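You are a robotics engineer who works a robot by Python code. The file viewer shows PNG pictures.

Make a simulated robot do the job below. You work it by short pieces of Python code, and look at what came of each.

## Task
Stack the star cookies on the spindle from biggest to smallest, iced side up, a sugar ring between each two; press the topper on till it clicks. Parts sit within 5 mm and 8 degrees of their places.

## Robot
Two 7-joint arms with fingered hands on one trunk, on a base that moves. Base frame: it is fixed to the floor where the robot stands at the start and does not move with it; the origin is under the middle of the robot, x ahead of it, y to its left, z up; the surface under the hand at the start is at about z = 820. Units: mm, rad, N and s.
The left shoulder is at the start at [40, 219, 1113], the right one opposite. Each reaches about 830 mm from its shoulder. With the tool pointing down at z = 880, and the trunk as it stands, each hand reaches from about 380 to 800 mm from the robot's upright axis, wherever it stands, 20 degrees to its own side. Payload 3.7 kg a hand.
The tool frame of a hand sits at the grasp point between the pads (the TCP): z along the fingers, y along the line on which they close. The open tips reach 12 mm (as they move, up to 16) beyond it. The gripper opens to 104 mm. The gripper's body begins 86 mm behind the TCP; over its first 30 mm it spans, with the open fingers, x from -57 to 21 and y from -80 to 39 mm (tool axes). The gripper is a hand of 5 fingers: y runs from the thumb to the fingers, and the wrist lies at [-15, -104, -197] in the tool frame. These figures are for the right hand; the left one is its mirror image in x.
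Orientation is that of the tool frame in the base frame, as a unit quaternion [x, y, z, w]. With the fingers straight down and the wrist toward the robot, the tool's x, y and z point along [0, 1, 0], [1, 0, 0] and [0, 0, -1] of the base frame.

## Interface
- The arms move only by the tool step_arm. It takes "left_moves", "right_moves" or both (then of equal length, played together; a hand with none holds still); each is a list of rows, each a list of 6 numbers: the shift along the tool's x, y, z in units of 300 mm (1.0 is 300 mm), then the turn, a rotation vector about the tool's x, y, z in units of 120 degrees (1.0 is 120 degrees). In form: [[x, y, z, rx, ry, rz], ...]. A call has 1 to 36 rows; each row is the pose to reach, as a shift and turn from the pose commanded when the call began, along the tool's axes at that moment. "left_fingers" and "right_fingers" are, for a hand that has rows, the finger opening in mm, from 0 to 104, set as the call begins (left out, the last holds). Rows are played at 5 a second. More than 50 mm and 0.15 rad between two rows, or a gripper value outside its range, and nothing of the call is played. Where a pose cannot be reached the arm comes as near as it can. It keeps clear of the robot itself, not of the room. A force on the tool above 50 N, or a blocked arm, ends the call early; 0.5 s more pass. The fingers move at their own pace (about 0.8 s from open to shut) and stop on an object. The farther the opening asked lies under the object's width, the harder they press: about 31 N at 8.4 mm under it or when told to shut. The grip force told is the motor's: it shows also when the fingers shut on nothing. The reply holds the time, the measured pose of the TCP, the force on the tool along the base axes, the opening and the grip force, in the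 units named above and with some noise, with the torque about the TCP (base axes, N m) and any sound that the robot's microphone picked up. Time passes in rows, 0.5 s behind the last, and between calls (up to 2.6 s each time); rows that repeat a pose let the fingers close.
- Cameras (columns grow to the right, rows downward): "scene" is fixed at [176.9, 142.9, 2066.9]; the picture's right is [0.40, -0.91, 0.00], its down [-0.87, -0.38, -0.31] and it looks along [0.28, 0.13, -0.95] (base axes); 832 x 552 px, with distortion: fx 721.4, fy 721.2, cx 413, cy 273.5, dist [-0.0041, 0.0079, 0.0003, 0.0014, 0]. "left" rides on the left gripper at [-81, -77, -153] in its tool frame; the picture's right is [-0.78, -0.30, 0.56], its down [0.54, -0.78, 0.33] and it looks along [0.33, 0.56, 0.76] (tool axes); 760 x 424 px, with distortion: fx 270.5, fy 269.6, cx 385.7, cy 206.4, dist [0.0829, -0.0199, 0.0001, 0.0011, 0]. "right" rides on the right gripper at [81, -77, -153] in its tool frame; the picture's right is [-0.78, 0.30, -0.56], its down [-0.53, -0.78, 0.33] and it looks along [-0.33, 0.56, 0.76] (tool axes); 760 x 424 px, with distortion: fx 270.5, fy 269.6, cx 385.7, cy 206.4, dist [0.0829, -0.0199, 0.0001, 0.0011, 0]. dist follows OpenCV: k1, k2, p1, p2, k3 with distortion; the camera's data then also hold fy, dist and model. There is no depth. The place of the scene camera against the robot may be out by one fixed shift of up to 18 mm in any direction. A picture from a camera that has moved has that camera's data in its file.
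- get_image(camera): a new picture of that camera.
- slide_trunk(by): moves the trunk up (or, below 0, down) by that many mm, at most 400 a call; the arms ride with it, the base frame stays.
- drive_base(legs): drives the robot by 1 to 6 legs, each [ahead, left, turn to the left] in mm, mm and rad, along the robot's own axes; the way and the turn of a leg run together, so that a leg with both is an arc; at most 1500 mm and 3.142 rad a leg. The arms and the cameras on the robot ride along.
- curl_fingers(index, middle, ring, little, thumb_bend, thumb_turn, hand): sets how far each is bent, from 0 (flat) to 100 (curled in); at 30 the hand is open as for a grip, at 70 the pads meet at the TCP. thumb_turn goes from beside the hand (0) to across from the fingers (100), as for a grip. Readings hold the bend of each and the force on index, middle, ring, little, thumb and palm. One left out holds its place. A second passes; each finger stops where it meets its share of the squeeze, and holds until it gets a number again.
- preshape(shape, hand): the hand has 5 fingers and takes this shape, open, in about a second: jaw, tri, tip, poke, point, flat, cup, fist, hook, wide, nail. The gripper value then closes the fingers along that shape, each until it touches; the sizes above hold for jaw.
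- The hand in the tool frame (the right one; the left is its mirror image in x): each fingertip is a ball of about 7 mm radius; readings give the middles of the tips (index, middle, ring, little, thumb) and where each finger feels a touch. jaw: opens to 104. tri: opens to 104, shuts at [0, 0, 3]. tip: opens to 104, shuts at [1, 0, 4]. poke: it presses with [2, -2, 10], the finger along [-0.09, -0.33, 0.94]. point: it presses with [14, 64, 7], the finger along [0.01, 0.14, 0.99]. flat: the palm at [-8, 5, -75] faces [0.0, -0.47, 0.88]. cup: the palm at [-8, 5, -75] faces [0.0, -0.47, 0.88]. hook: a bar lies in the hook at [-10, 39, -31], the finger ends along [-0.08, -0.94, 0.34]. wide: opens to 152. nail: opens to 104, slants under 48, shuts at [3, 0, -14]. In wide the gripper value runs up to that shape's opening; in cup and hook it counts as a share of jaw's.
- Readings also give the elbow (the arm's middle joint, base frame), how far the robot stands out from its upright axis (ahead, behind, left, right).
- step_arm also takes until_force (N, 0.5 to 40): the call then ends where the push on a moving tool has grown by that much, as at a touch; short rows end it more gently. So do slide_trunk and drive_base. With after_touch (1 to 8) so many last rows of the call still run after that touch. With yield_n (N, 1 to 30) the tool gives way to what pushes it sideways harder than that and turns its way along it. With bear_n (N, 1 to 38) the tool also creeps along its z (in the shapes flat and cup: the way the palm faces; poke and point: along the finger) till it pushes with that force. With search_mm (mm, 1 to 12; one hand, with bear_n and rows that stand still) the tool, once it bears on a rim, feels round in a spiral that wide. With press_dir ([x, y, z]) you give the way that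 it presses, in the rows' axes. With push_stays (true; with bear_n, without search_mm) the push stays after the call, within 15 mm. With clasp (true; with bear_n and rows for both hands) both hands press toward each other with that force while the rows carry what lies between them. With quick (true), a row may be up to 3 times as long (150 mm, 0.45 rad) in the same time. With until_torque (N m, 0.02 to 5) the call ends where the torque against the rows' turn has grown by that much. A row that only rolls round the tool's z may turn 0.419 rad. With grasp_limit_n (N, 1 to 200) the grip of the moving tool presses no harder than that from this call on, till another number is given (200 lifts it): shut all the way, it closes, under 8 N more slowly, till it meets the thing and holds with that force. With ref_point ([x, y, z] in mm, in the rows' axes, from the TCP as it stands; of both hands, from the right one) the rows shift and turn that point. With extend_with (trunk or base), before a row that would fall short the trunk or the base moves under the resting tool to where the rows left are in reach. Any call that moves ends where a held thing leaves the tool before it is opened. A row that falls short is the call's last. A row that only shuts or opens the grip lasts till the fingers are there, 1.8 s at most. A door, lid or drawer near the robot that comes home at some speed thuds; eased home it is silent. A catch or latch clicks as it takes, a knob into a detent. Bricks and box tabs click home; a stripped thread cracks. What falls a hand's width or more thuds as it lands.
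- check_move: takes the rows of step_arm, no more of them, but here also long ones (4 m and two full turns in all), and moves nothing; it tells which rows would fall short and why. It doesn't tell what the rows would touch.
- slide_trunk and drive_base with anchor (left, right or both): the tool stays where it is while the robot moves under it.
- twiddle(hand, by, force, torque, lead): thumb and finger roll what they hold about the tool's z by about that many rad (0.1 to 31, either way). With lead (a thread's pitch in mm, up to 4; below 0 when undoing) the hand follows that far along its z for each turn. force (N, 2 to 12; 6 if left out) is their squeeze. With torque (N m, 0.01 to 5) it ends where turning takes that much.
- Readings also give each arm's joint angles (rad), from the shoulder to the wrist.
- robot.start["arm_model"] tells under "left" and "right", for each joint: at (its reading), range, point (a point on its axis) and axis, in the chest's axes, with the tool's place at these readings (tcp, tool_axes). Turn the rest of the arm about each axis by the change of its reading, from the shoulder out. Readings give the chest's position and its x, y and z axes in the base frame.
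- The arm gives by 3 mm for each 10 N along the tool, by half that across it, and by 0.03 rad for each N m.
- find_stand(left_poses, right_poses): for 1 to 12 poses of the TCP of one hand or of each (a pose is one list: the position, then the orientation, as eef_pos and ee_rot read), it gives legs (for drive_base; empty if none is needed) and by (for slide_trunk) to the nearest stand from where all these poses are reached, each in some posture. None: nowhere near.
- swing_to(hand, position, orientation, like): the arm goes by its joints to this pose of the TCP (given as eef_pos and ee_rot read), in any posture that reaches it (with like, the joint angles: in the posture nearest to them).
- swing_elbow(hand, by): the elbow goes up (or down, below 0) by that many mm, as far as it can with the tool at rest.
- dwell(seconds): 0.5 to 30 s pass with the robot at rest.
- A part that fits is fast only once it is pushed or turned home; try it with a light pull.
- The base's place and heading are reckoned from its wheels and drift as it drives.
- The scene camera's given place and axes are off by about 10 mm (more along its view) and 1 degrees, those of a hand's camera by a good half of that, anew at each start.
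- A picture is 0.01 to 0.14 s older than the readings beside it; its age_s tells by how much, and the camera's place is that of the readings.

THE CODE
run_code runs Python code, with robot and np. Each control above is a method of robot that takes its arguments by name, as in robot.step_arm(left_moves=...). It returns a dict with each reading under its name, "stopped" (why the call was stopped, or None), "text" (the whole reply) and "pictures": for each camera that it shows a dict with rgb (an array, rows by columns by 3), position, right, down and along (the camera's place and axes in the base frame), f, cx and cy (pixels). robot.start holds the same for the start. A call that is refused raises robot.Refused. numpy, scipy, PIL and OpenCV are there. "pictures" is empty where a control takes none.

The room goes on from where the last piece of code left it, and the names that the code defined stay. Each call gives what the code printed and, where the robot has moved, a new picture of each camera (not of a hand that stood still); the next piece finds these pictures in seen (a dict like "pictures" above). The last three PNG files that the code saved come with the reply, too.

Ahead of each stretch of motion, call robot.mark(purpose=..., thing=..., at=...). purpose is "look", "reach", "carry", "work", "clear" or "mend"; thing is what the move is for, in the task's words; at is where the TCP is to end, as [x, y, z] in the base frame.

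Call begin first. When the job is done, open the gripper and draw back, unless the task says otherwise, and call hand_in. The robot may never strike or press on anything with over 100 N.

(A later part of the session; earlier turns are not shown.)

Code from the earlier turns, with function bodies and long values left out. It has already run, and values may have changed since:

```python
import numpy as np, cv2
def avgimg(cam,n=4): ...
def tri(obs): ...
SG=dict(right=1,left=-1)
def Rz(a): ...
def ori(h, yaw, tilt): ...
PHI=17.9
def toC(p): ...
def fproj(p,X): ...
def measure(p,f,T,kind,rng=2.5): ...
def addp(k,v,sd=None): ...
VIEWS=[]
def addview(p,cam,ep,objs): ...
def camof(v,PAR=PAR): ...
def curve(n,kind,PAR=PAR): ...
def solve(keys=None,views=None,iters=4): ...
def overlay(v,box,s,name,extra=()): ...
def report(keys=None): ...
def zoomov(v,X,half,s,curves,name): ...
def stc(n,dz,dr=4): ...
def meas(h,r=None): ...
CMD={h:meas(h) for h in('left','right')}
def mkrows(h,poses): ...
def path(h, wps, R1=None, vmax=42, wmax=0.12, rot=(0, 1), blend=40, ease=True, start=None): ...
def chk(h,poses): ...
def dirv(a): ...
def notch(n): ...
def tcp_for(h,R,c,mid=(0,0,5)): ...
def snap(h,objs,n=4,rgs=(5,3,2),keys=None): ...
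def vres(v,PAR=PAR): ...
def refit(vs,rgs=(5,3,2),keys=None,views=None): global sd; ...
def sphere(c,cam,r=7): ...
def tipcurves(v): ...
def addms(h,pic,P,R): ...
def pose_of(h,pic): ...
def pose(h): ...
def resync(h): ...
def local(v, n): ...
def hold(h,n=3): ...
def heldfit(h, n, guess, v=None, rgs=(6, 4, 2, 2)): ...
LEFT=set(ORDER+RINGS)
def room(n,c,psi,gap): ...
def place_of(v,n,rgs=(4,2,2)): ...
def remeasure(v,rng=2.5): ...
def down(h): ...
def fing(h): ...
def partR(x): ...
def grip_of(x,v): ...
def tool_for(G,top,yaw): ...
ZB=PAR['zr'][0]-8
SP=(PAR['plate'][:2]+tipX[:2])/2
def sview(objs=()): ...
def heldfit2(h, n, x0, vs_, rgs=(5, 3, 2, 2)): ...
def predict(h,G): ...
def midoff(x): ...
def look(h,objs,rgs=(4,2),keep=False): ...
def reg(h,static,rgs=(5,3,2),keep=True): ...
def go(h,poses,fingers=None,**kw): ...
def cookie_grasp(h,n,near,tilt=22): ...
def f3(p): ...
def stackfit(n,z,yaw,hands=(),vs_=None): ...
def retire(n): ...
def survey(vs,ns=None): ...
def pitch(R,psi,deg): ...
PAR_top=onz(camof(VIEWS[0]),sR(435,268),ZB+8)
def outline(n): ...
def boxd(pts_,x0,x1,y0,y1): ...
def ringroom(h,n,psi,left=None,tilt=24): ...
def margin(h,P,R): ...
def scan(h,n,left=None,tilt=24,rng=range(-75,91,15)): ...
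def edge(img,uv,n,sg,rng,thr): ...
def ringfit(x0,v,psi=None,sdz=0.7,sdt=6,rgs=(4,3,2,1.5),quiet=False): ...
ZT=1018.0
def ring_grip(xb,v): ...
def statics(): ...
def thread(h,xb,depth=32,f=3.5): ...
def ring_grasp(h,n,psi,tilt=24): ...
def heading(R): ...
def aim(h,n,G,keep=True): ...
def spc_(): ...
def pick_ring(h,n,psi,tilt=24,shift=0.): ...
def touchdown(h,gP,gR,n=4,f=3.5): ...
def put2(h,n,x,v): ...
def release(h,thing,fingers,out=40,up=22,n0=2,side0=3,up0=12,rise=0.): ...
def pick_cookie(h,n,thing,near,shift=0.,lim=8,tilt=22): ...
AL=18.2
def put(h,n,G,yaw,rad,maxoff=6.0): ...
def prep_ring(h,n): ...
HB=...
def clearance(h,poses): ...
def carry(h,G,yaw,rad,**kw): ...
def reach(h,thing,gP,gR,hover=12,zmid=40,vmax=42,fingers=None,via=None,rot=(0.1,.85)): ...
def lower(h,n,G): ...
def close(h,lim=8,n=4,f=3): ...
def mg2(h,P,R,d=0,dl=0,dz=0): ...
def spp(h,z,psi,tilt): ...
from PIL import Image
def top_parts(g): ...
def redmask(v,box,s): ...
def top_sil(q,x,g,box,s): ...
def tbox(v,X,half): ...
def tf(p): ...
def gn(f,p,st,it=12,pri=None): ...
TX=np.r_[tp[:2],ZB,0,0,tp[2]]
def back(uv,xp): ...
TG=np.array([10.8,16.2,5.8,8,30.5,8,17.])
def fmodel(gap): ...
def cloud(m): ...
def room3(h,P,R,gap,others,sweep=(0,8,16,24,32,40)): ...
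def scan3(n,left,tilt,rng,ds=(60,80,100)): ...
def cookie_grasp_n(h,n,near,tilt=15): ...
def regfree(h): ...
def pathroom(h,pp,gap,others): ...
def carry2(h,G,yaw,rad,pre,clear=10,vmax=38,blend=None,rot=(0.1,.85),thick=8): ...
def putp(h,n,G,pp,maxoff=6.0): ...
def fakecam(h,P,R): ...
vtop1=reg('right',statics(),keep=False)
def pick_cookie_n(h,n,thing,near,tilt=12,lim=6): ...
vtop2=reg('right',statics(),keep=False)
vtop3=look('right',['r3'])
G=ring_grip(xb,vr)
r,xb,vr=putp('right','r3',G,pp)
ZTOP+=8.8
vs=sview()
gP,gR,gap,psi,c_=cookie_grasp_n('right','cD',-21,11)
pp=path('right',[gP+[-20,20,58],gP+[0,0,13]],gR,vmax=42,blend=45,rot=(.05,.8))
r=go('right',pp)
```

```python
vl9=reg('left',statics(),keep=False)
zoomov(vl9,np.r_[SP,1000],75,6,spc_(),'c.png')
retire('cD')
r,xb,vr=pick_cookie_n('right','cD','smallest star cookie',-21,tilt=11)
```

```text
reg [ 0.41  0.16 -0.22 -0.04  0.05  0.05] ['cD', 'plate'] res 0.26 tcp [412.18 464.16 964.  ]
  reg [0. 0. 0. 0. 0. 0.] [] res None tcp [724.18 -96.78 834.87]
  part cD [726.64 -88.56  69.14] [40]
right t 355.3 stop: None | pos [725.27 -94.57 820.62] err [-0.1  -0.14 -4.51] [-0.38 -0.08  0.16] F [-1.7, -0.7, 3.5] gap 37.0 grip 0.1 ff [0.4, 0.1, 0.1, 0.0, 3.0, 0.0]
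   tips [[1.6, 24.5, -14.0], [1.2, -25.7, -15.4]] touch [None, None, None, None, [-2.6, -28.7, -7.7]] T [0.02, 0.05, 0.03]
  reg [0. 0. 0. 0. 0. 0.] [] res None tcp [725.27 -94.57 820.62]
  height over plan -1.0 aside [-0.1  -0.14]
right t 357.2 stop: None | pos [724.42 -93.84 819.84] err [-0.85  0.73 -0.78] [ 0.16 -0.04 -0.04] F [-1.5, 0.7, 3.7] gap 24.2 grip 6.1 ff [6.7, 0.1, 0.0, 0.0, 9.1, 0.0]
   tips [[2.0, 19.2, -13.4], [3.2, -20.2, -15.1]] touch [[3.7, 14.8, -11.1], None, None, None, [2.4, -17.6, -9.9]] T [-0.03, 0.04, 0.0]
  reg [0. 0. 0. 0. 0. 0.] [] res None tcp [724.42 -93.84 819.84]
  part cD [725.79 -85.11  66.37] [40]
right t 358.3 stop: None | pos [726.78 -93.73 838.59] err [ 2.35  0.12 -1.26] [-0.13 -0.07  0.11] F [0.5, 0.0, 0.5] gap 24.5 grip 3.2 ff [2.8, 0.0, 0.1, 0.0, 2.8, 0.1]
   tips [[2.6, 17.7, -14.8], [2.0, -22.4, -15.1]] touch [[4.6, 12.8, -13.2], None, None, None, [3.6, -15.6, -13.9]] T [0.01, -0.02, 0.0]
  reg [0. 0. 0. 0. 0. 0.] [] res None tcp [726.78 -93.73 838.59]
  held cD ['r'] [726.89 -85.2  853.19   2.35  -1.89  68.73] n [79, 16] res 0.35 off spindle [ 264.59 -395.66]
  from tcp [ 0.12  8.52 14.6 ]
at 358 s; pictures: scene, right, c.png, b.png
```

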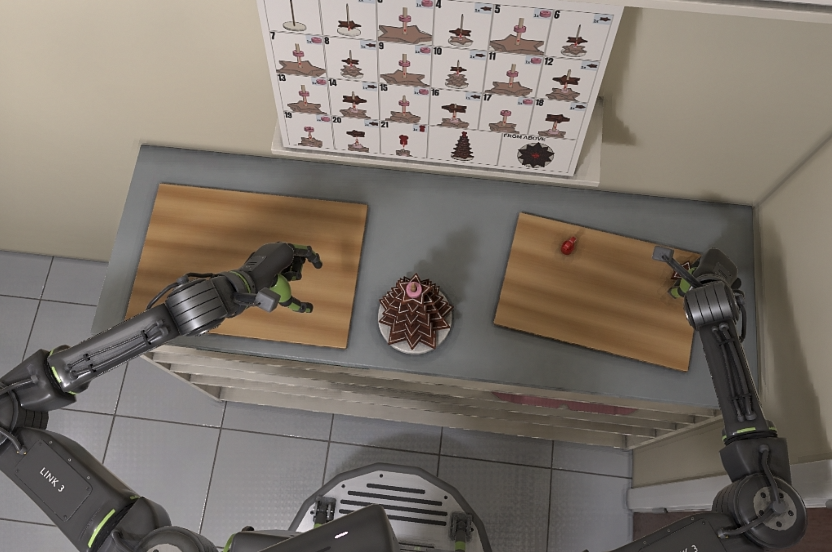

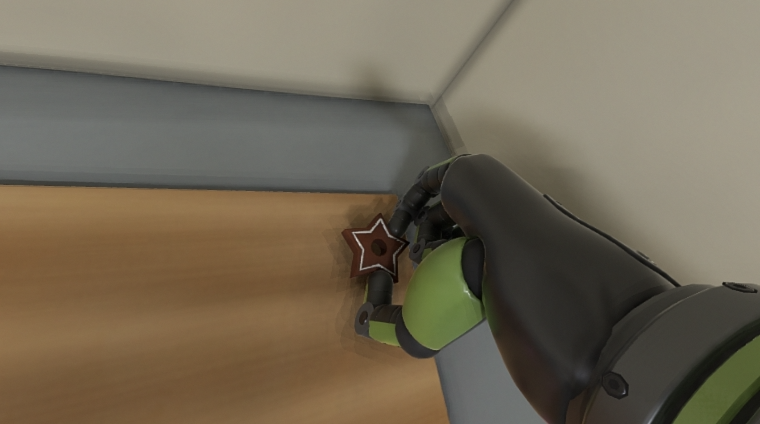

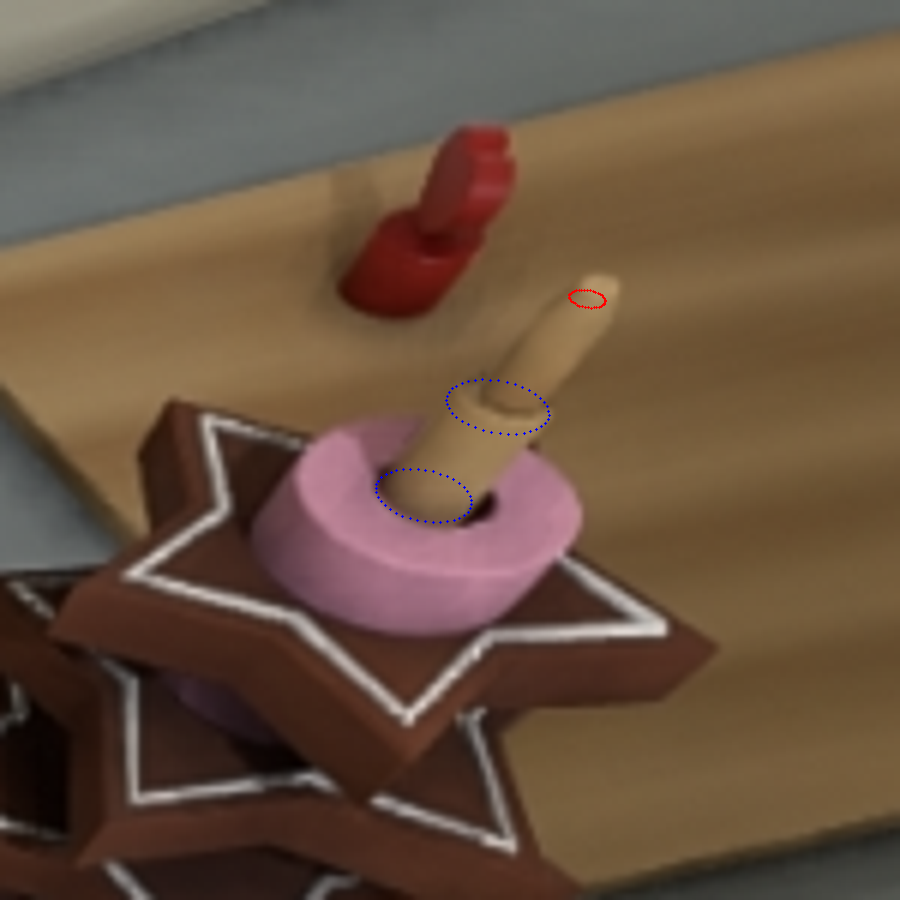

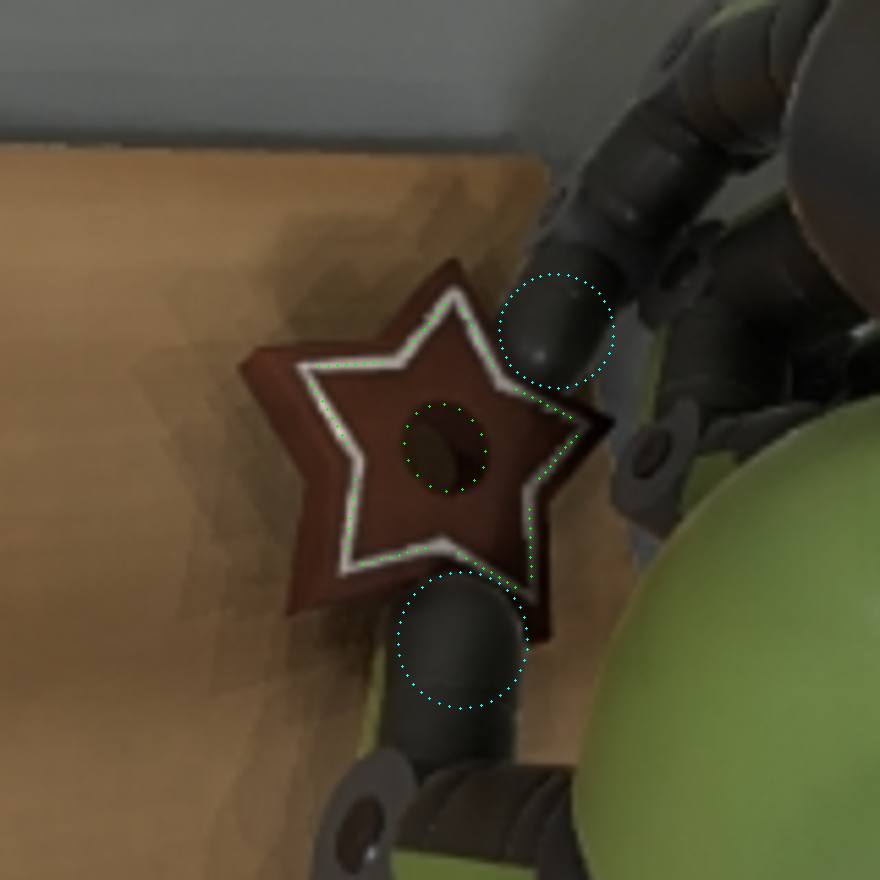

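```python
LEFT.discard('cD'); G=grip_of(xb,vr)
pp=carry2('right',G,AL+108.3,24,[45*dirv(130)+[0,0,52]],clear=11)
r=go('right',pp); fing('right')
xb,vr=aim('right','cD',G); zoomov(vr,xb[:3],60,7,vr['held']+spc_(),'b.png')
ff=r['right_finger forces']
if not(r['stopped'] or min(ff[0],ff[4])<1.2 or np.linalg.norm(xb[:2]-SP)>6 or np.linalg.norm(xb[3:5])>10 or xb[2]-8-ZT<5):
    G=grip_of(xb,vr); P0,R0_=CMD['right']; d=midoff(xb); dz=xb[2]-(ZTOP+8.8+1.3); n=int(np.ceil(dz/4)); print('  correct',d[:2],dz)
    r=go('right',[(P0+d*min(1,z/6)-[0,0,z],R0_) for z in np.arange(1,n+1)*dz/n],until_force=3.5); fing('right')
    vr=reg('right',statics(),keep=False); xb=heldfit2('right','cD',predict('right',G),[vr,sview()]); zoomov(vr,xb[:3],60,7,vr['held']+spc_(),'a.png')
    vl=reg('left',statics(),keep=False); zoomov(vl,np.r_[SP,1000],75,6,spc_()+vr['held'],'c.png')
```

```text
carry rows 19 least clearance 11.3 heading 37.1 tilt 7.9
  clear {'shelf': 57, 'wall': 103, 'side': 60, 'spindle': 131}
  room on the way (99, '')
right t 363.2 stop: None | pos [ 469.02  305.64 1024.05] err [-0.67  0.55  1.28] [ 0.38 -0.04 -0.1 ] F [-1.0, 0.0, 0.1] gap 23.5 grip 5.3 ff [4.8, 0.0, 0.1, 0.1, 4.7, 0.1]
   tips [[2.9, 19.8, -12.8], [2.5, -19.7, -14.9]] touch [[3.0, 14.1, -12.5], None, None, None, [1.9, -14.1, -12.0]] T [0.02, -0.05, -0.01]
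  reg [ 0.53  0.23  0.13 -0.02  0.05 -0.02] ['plate'] res 0.08 tcp [ 469.52  305.06 1024.14]
  held cD ['r'] [ 462.47  311.77 1039.05    1.42    2.55  124.36] n [78, 16] res 0.28 off spindle [0.18 1.32]
  held cD ['r', 's'] [ 462.78  311.82 1038.56    1.23    2.25  124.23] n [78, 16, 50, 9] res 0.32 off spindle [0.48 1.37]
  correct [-0.33 -1.46] 33.66284169718233
right t 365.5 stop: None | pos [468.09 303.77 988.22] err [-1.1   0.16 -2.27] [-0.06  0.12  0.14] F [-0.5, -0.1, 0.1] gap 23.8 grip 5.6 ff [6.2, 0.0, 0.1, 0.0, 6.5, 0.0]
   tips [[2.3, 19.1, -12.1], [2.5, -19.7, -14.9]] touch [[0.7, 14.6, -11.7], None, None, None, [0.2, -13.9, -11.0]] T [-0.01, -0.05, -0.03]
  reg [ 0.92 -0.42  0.55  0.04  0.08 -0.01] ['plate'] res 0.17 tcp [469.5  303.75 988.5 ]
  held cD ['r', 's'] [ 463.77  310.3  1001.99    1.08    1.54  124.12] n [79, 12, 55, 1] res 0.61 off spindle [ 1.47 -0.15]
  reg [ 0.   -0.44  0.1   0.03  0.   -0.02] ['plate'] res 0.18 tcp [410.58 465.94 963.95]
at 366 s; pictures: scene, right, b.png, a.png, c.png
```

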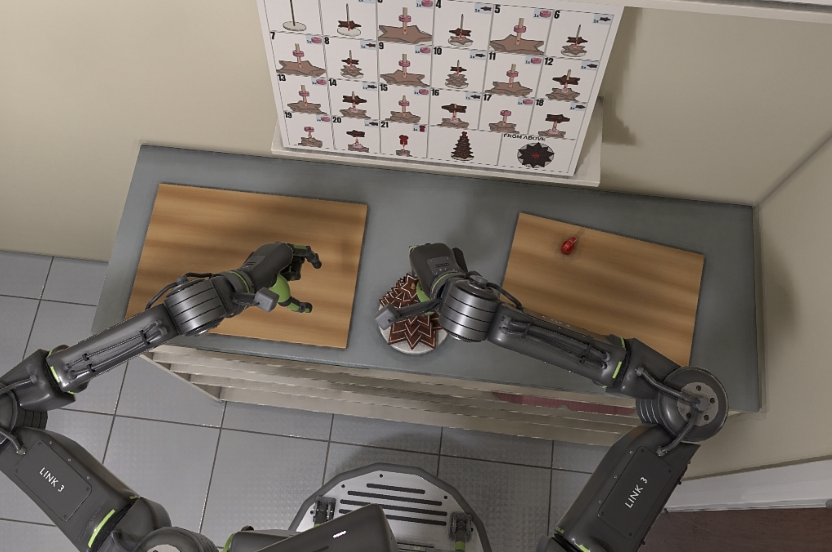

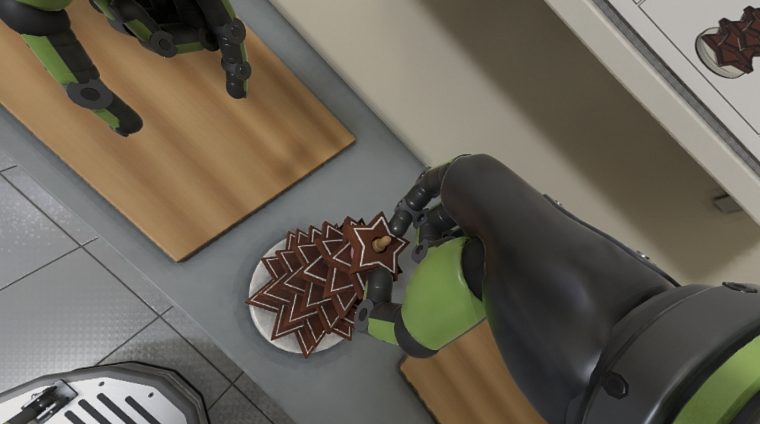

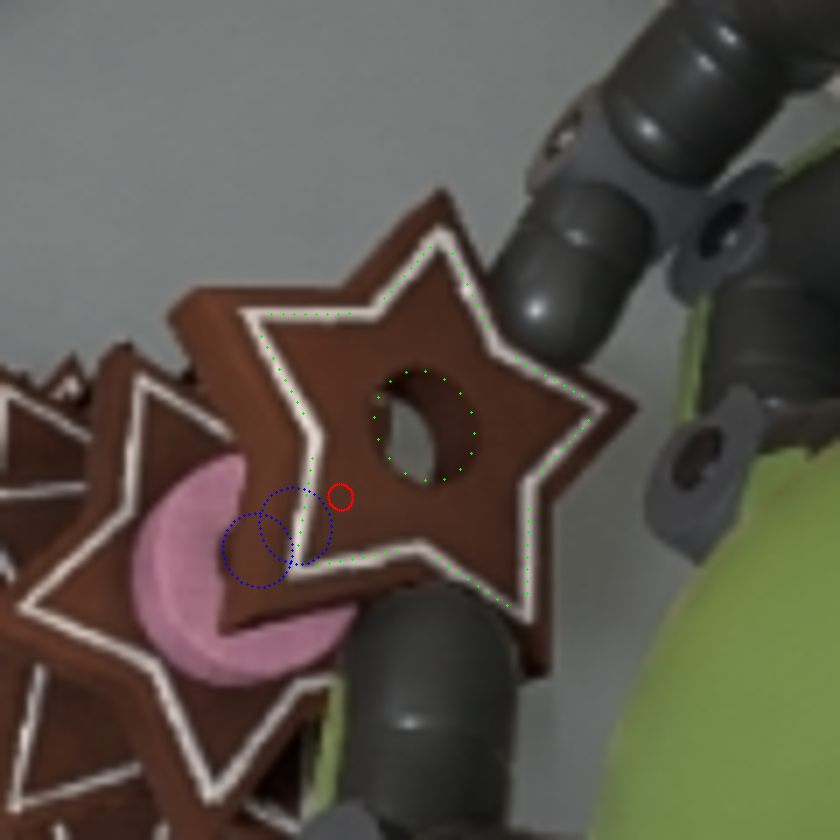

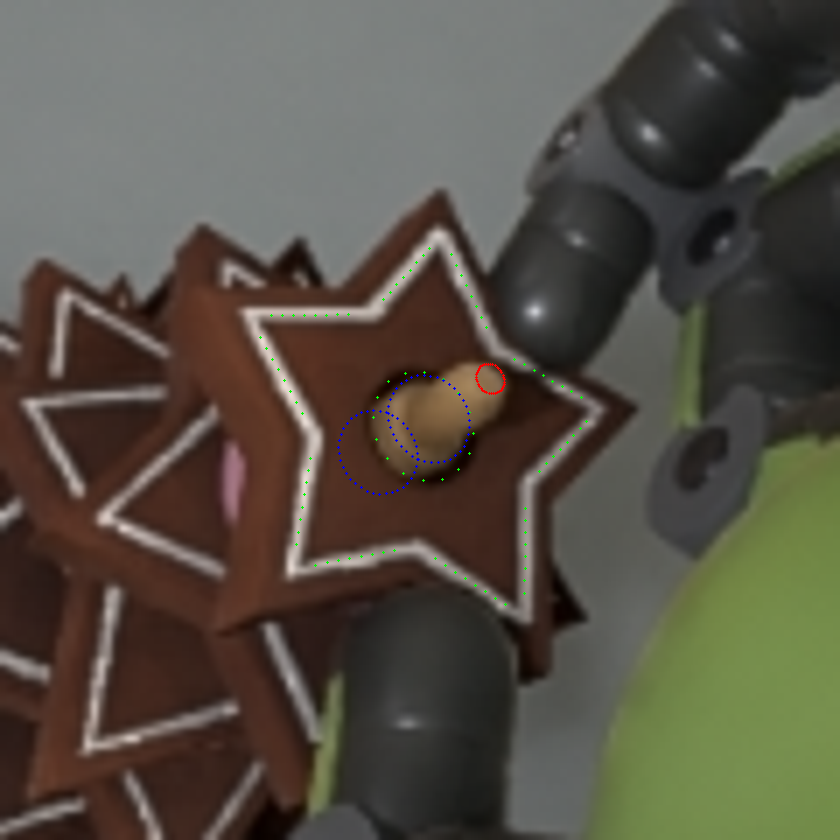

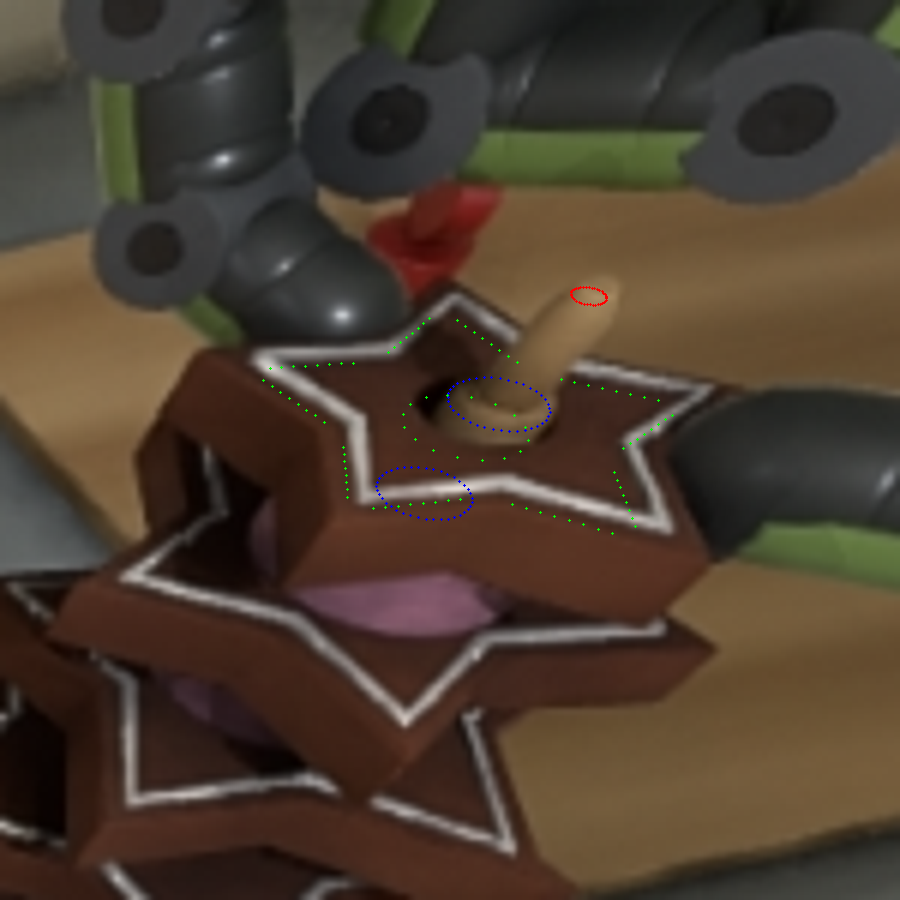

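```python
r=release('right','smallest star cookie',37,up0=17,up=30); ZTOP+=8.8
vs=sview(); vl=reg('left',statics(),keep=False); vr_=reg('right',statics(),keep=False); x=stackfit('cD',ZTOP,124.2,vs_=[vs,vl,vr_])
TV=[(vtop1,42),(vtop2,38),(vtop3,36),(VIEWS[25],32),(VIEWS[14],29),(vl9,26),(vs,15)]
TD_=[(camof(v),tbox(v,np.r_[PAR_top[:2],848],h_),v) for v,h_ in TV]; TD_=[(q,b,redmask(v,tuple(b),4)) for q,b,v in TD_]
def tf(p):
    out=[]
    for i,(q,b,m) in enumerate(TD_):
        q2=dict(q); q2['position']=q['position']+q['right']*p[10+2*i]+q['down']*p[11+2*i]
        out.append((top_sil(q2,np.r_[p[:2],ZB,0,0,p[2]],p[3:10],b,4)-m)[::2,::2].ravel())
    return np.concatenate(out+[p[10:]*4])
tp,res=gn(tf,np.r_[TX[:2],TX[5],TG,np.zeros(14)],[.3,.3,1.5,.3,.3,.3,.3,.3,.3,.6]+[.3]*14,it=8); print(tp,res)
TG=tp[3:10]; TX=np.r_[tp[:2],ZB,0,0,tp[2]]
tiles=[]
for (v,h_) in TV[:6]:
    im=zoomov(v,np.r_[PAR_top[:2],848],h_,200/h_,[(Pn@partR(TX).T+TX[:3],(0,255,0)) for Pn in top_parts(TG)],None); tiles.append(np.array(Image.fromarray(im).resize((400,400),Image.BICUBIC)))
Image.fromarray(np.vstack([np.hstack(tiles[:3]),np.hstack(tiles[3:])])).save('a.png')
zoomov(vl,np.r_[SP,1005],45,10,spc_(),'b.png'); zoomov(vr_,np.r_[SP,1005],45,10,spc_(),'c.png'); vlD,vrD=vl,vr_
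```

```text
right t 367.6 stop: None | pos [ 492.87  269.24 1020.64] err [-0.8  -2.63  2.14] [ 0.09  0.14 -0.04] F [-0.3, -0.8, -0.2] gap 37.0 grip 0.1 ff [0.0, 0.1, 0.1, 0.0, 0.0, 0.0]
  reg [ 0.11 -0.48  0.07  0.04  0.01 -0.02] ['plate'] res 0.19 tcp [410.76 465.56 963.96]
  reg [ 0.29 -0.72  0.5   0.07  0.04  0.02] ['plate'] res 0.09 tcp [ 493.81  269.93 1020.76]
  held cD ['s', 'l', 'r'] [ 463.13  309.69 1003.4    -0.24   -0.19  124.7 ] n [65, 5, 69, 9, 79, 8] res 0.5 off spindle [ 0.83 -0.76]
[692.41 113.69 -20.83  10.3   16.69   5.31   8.09  29.99   6.53  19.58  -0.17  -0.03   0.09   0.39  -0.18  -0.51   0.37  -0.04   0.05  -0.43   0.14
  -0.26   0.13   0.29] 0.10593349941443782
at 368 s; pictures: scene, right, a.png, b.png, c.png
```

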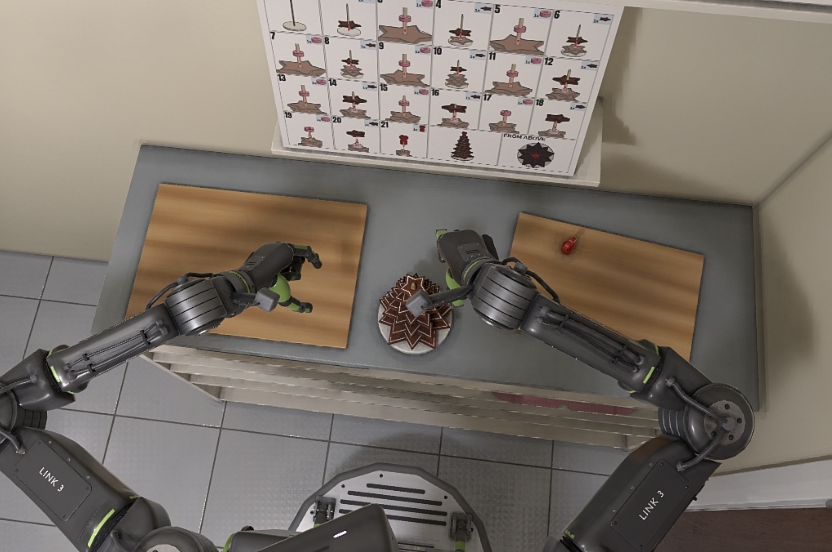

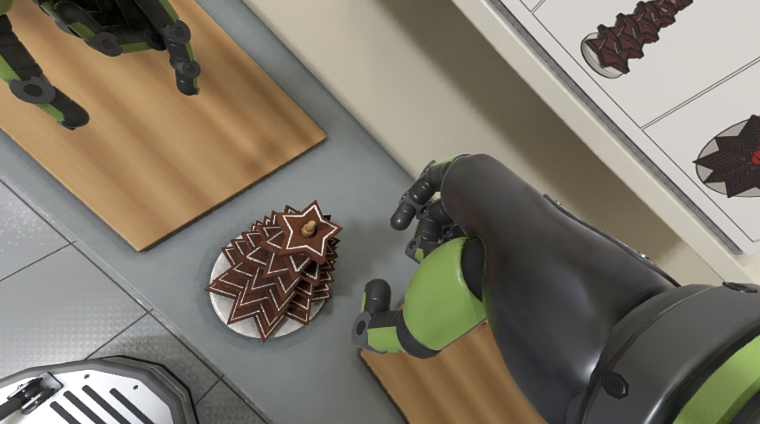

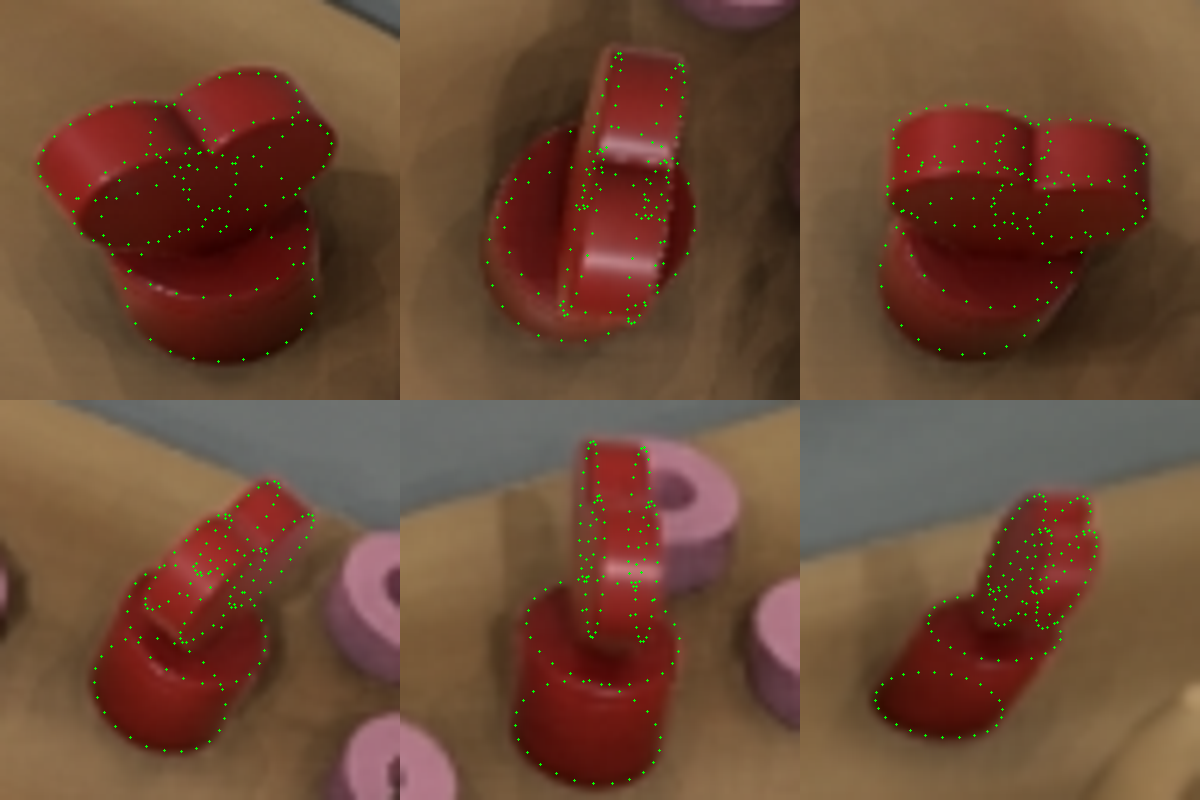

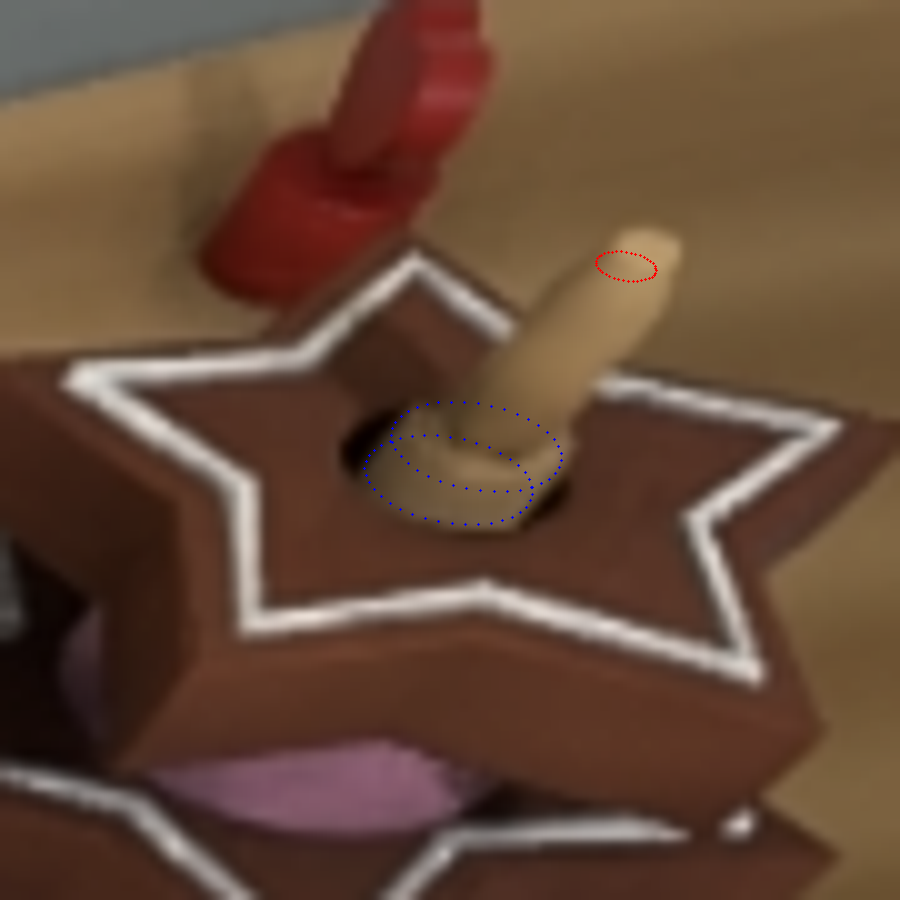

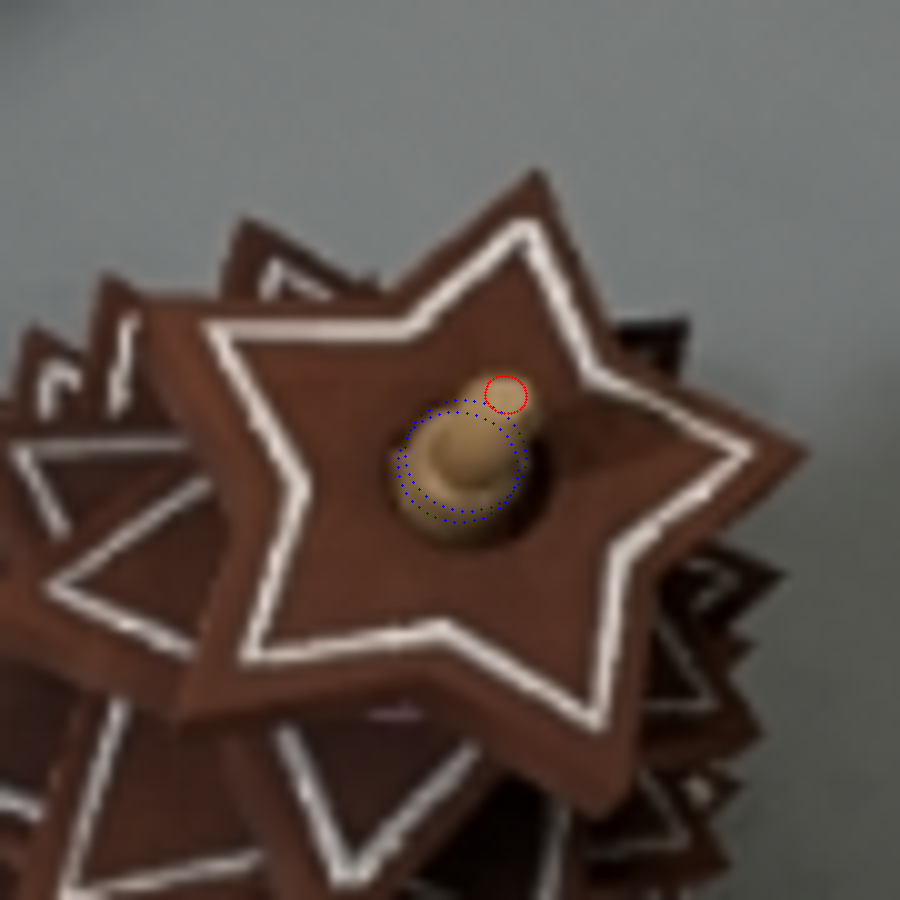

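```python
def uvof(v,X,half,s,px):
    c_=fproj(camof(v),np.atleast_2d(X))[0]; return (np.array(px)+.5)/s-.5+[int(c_[0]-half),int(c_[1]-half)]
X=np.r_[SP,1005]
print('tip',tri([(camof(vlD),uvof(vlD,X,45,10,(650,243))),(camof(vrD),uvof(vrD,X,45,10,(506,392)))]))
print('shoulder',tri([(camof(vlD),uvof(vlD,X,45,10,(488,447))),(camof(vrD),uvof(vrD,X,45,10,(466,460)))]))
im=vrD['p']['rgb']; Image.fromarray(im[0:260,500:760]).rotate(40,Image.BICUBIC,expand=True).resize((1100,1100),Image.BICUBIC).save('a.png')
big=avgimg('scene',12); Image.fromarray(big['rgb'][120:185,430:580]).resize((1350,1100),Image.LANCZOS).save('b.png')
```

```text
tip (array([ 461.99,  310.32, 1019.49]), [array([0.2, 0.2]), array([ 0.1, -0.2])])
shoulder (array([ 462.03,  310.05, 1006.13]), [array([-0.1, -0.1]), array([-0.1,  0.1])])
at 368 s; pictures: a.png, b.png
```

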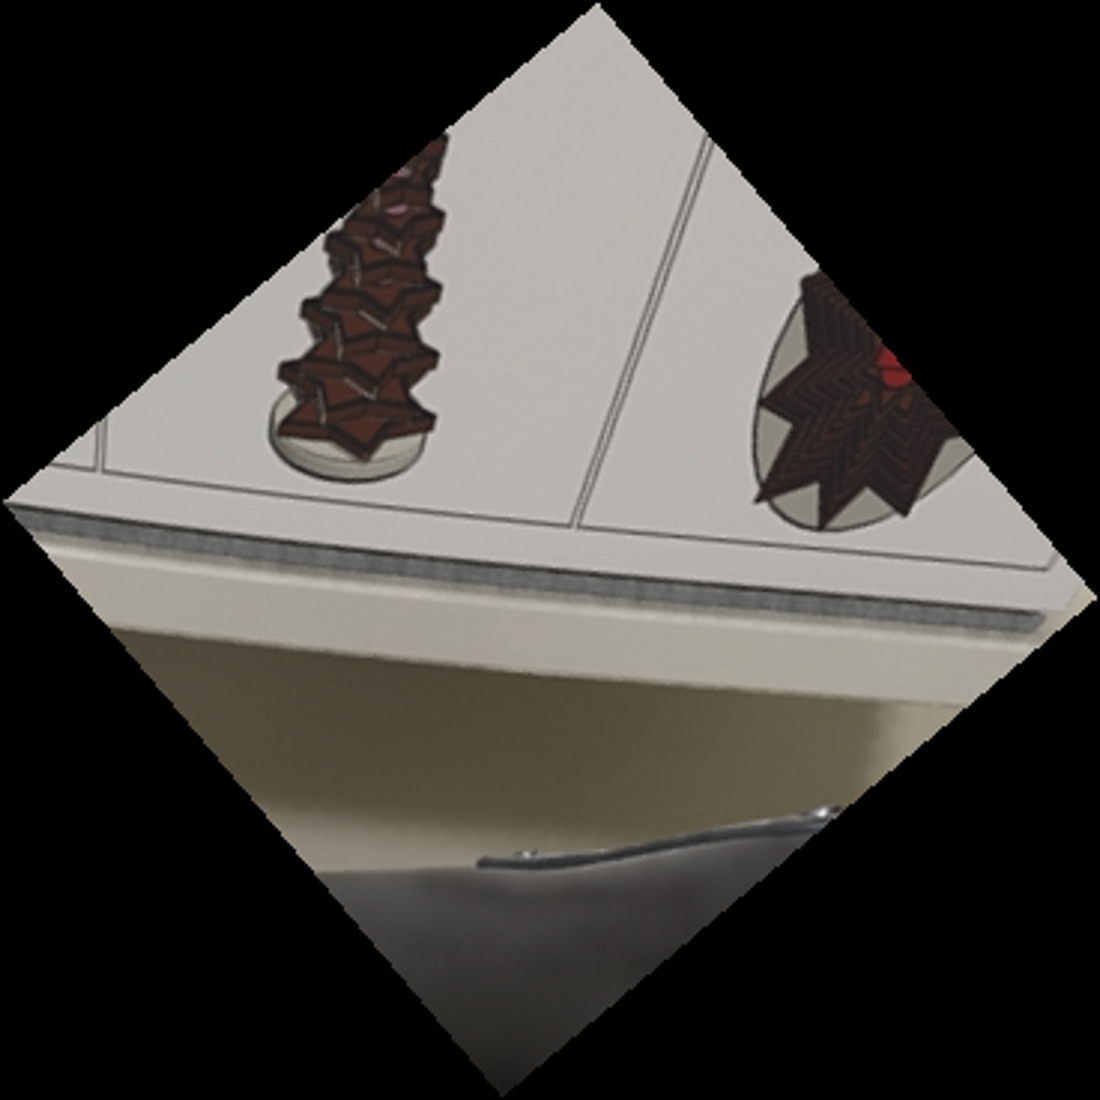

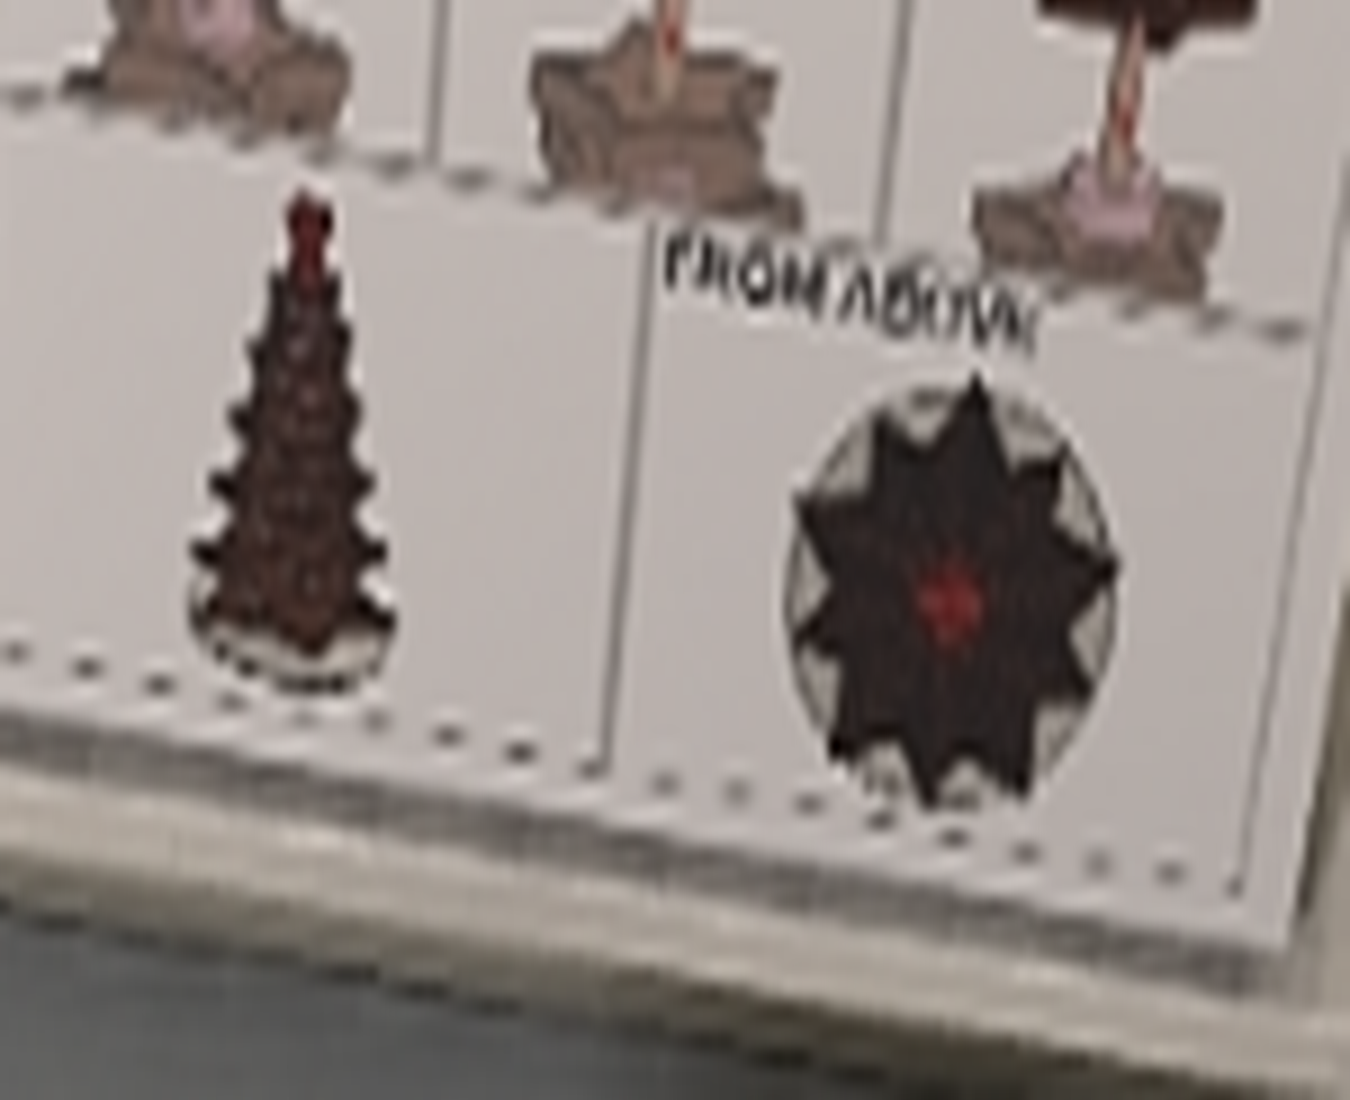

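```python
SPT=np.array([462.0,310.3]); psiT=TX[5]+90; RT_=ori('right',psiT,3)
gT=tcp_for('right',RT_,np.r_[TX[:2],0],(0.8,-1.2,4)); gT[2]=858.5
pp=path('right',[gT+[-62,25,62],gT+[0,0,26]],RT_,vmax=42,blend=40,rot=(.05,.8))
print(gT,psiT,mg2('right',gT,RT_)); ok=clearance('right',pp+[(gT,RT_)])>12; chk('right',pp)
if ok:
    robot.mark(purpose='reach',thing='topper',at=f3(gT))
    last=robot.preshape(shape='tip',hand='right'); resync('right')
    pp=path('right',[gT+[-62,25,62],gT+[0,0,26]],RT_,vmax=42,blend=40,rot=(.05,.8))
    r=go('right',pp,fingers=30); fing('right'); print(toC(r['right_elbow']),r['right_joint angles'])
    v=look('right',[]); zoomov(v,np.r_[TX[:2],855],70,6,[(Pn@partR(TX).T+TX[:3],(0,255,0)) for Pn in top_parts(TG)]+tipcurves(v),'a.png')
```

```text
[693.78 114.46 858.5 ] 69.17298022224041 (np.float64(0.83), np.float64(0.9), [358.0, -232.0, 1049.0])
  clear {'shelf': 10, 'wall': 53, 'side': 176, 'spindle': 131}
every row is in reach
right fingertips at the last pose, as now bent (base frame): [[702.0, 138.0, 899.0], [701.0, 106.0, 932.0], [716.0, 97.0, 939.0], [726.0, 92.0, 945.0], [682.0, 89.0, 900.0]]
at 368 s; pictures: scene
```

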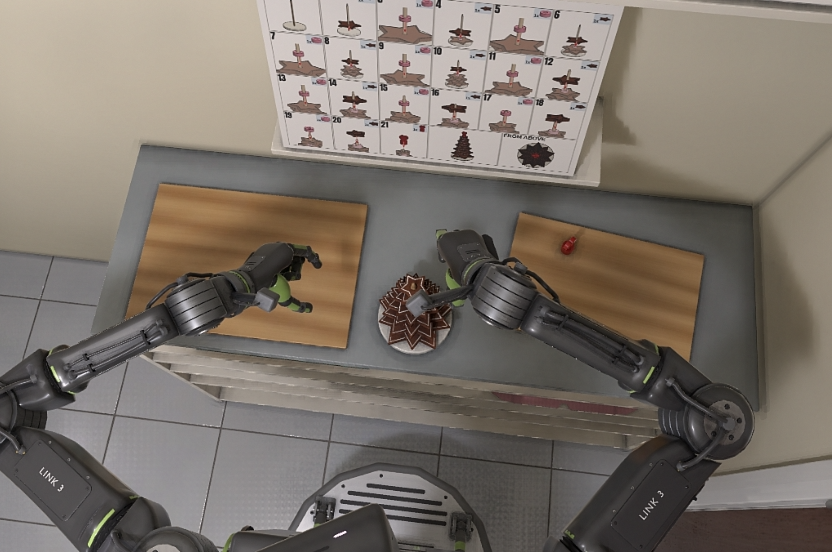

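```python
def shelfd(h,P,R):
    W=P+(HB[:,:3]*[SG[h],1,1])@R.T; Cc=W@Rz(PHI)
    d=np.sqrt(np.maximum(684-Cc[:,0],0)**2+np.maximum(np.maximum(-112-Cc[:,1],Cc[:,1]-385),0)**2+np.maximum(1088-Cc[:,2],0)**2)-HB[:,3]; return round(d.min()),int(d.argmin())
print([(f3(P),shelfd('right',P,R)) for P,R in pp[4:]],shelfd('right',gT,RT_))
for w in ([-70,10,40],[-70,0,45],[-60,0,36]):
    p2=path('right',[gT+w,gT+[-8,3,18]],RT_,vmax=42,blend=40,rot=(.05,.8)); print(w,[shelfd('right',P,R)[0] for P,R in p2])
```

```text
[([587.0, 181.8, 953.1], (28, 4)), ([611.8, 158.6, 935.1], (25, 4)), ([639.1, 138.7, 916.8], (10, 5)), ([668.1, 124.8, 899.4], (14, 5)), ([686.9, 117.2, 888.5], (22, 7)), ([693.8, 114.5, 884.5], (26, 7))] (33, 6)
[-70, 10, 40] [70, 64, 57, 49, 43, 42, 33, 27, 27, 27]
[-70, 0, 45] [70, 64, 57, 50, 43, 43, 33, 30, 28, 27]
[-60, 0, 36] [70, 63, 56, 48, 41, 40, 32, 31, 28, 27]
at 368 s; pictures: none, as the robot has not moved
```

```python
robot.mark(purpose='reach',thing='topper',at=f3(gT))
last=robot.preshape(shape='tip',hand='right'); resync('right')
pp=path('right',[gT+[-66,8,38],gT+[-5,2,22]],RT_,vmax=42,blend=40,rot=(.05,.75)); assert clearance('right',pp)>20
r=go('right',pp,fingers=30); fing('right'); print(toC(r['right_elbow']),r['right_joint angles'])
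v=look('right',[]); zoomov(v,np.r_[TX[:2],855],70,6,[(Pn@partR(TX).T+TX[:3],(0,255,0)) for Pn in top_parts(TG)]+tipcurves(v),'a.png')
```

```text
clear {'shelf': 26, 'wall': 57, 'side': 179, 'spindle': 130}
right t 371.7 stop: None | pos [689.69 117.45 880.16] err [ 0.9   1.   -0.34] [-0.16  0.11  0.02] F [-0.5, 0.0, -0.3] gap 30.1 grip 0.1 ff [0.0, 0.0, 0.0, 0.0, 0.0, 0.1]
   tips [[-0.1, 21.0, 4.5], [-0.2, -23.4, 3.2]] touch None T [0.02, -0.02, -0.01]
[ 354.46 -241.75 1070.8 ] [1.361, 0.724, -1.262, 0.958, 1.812, -1.155, -0.757]
at 372 s; pictures: scene, right, a.png
```

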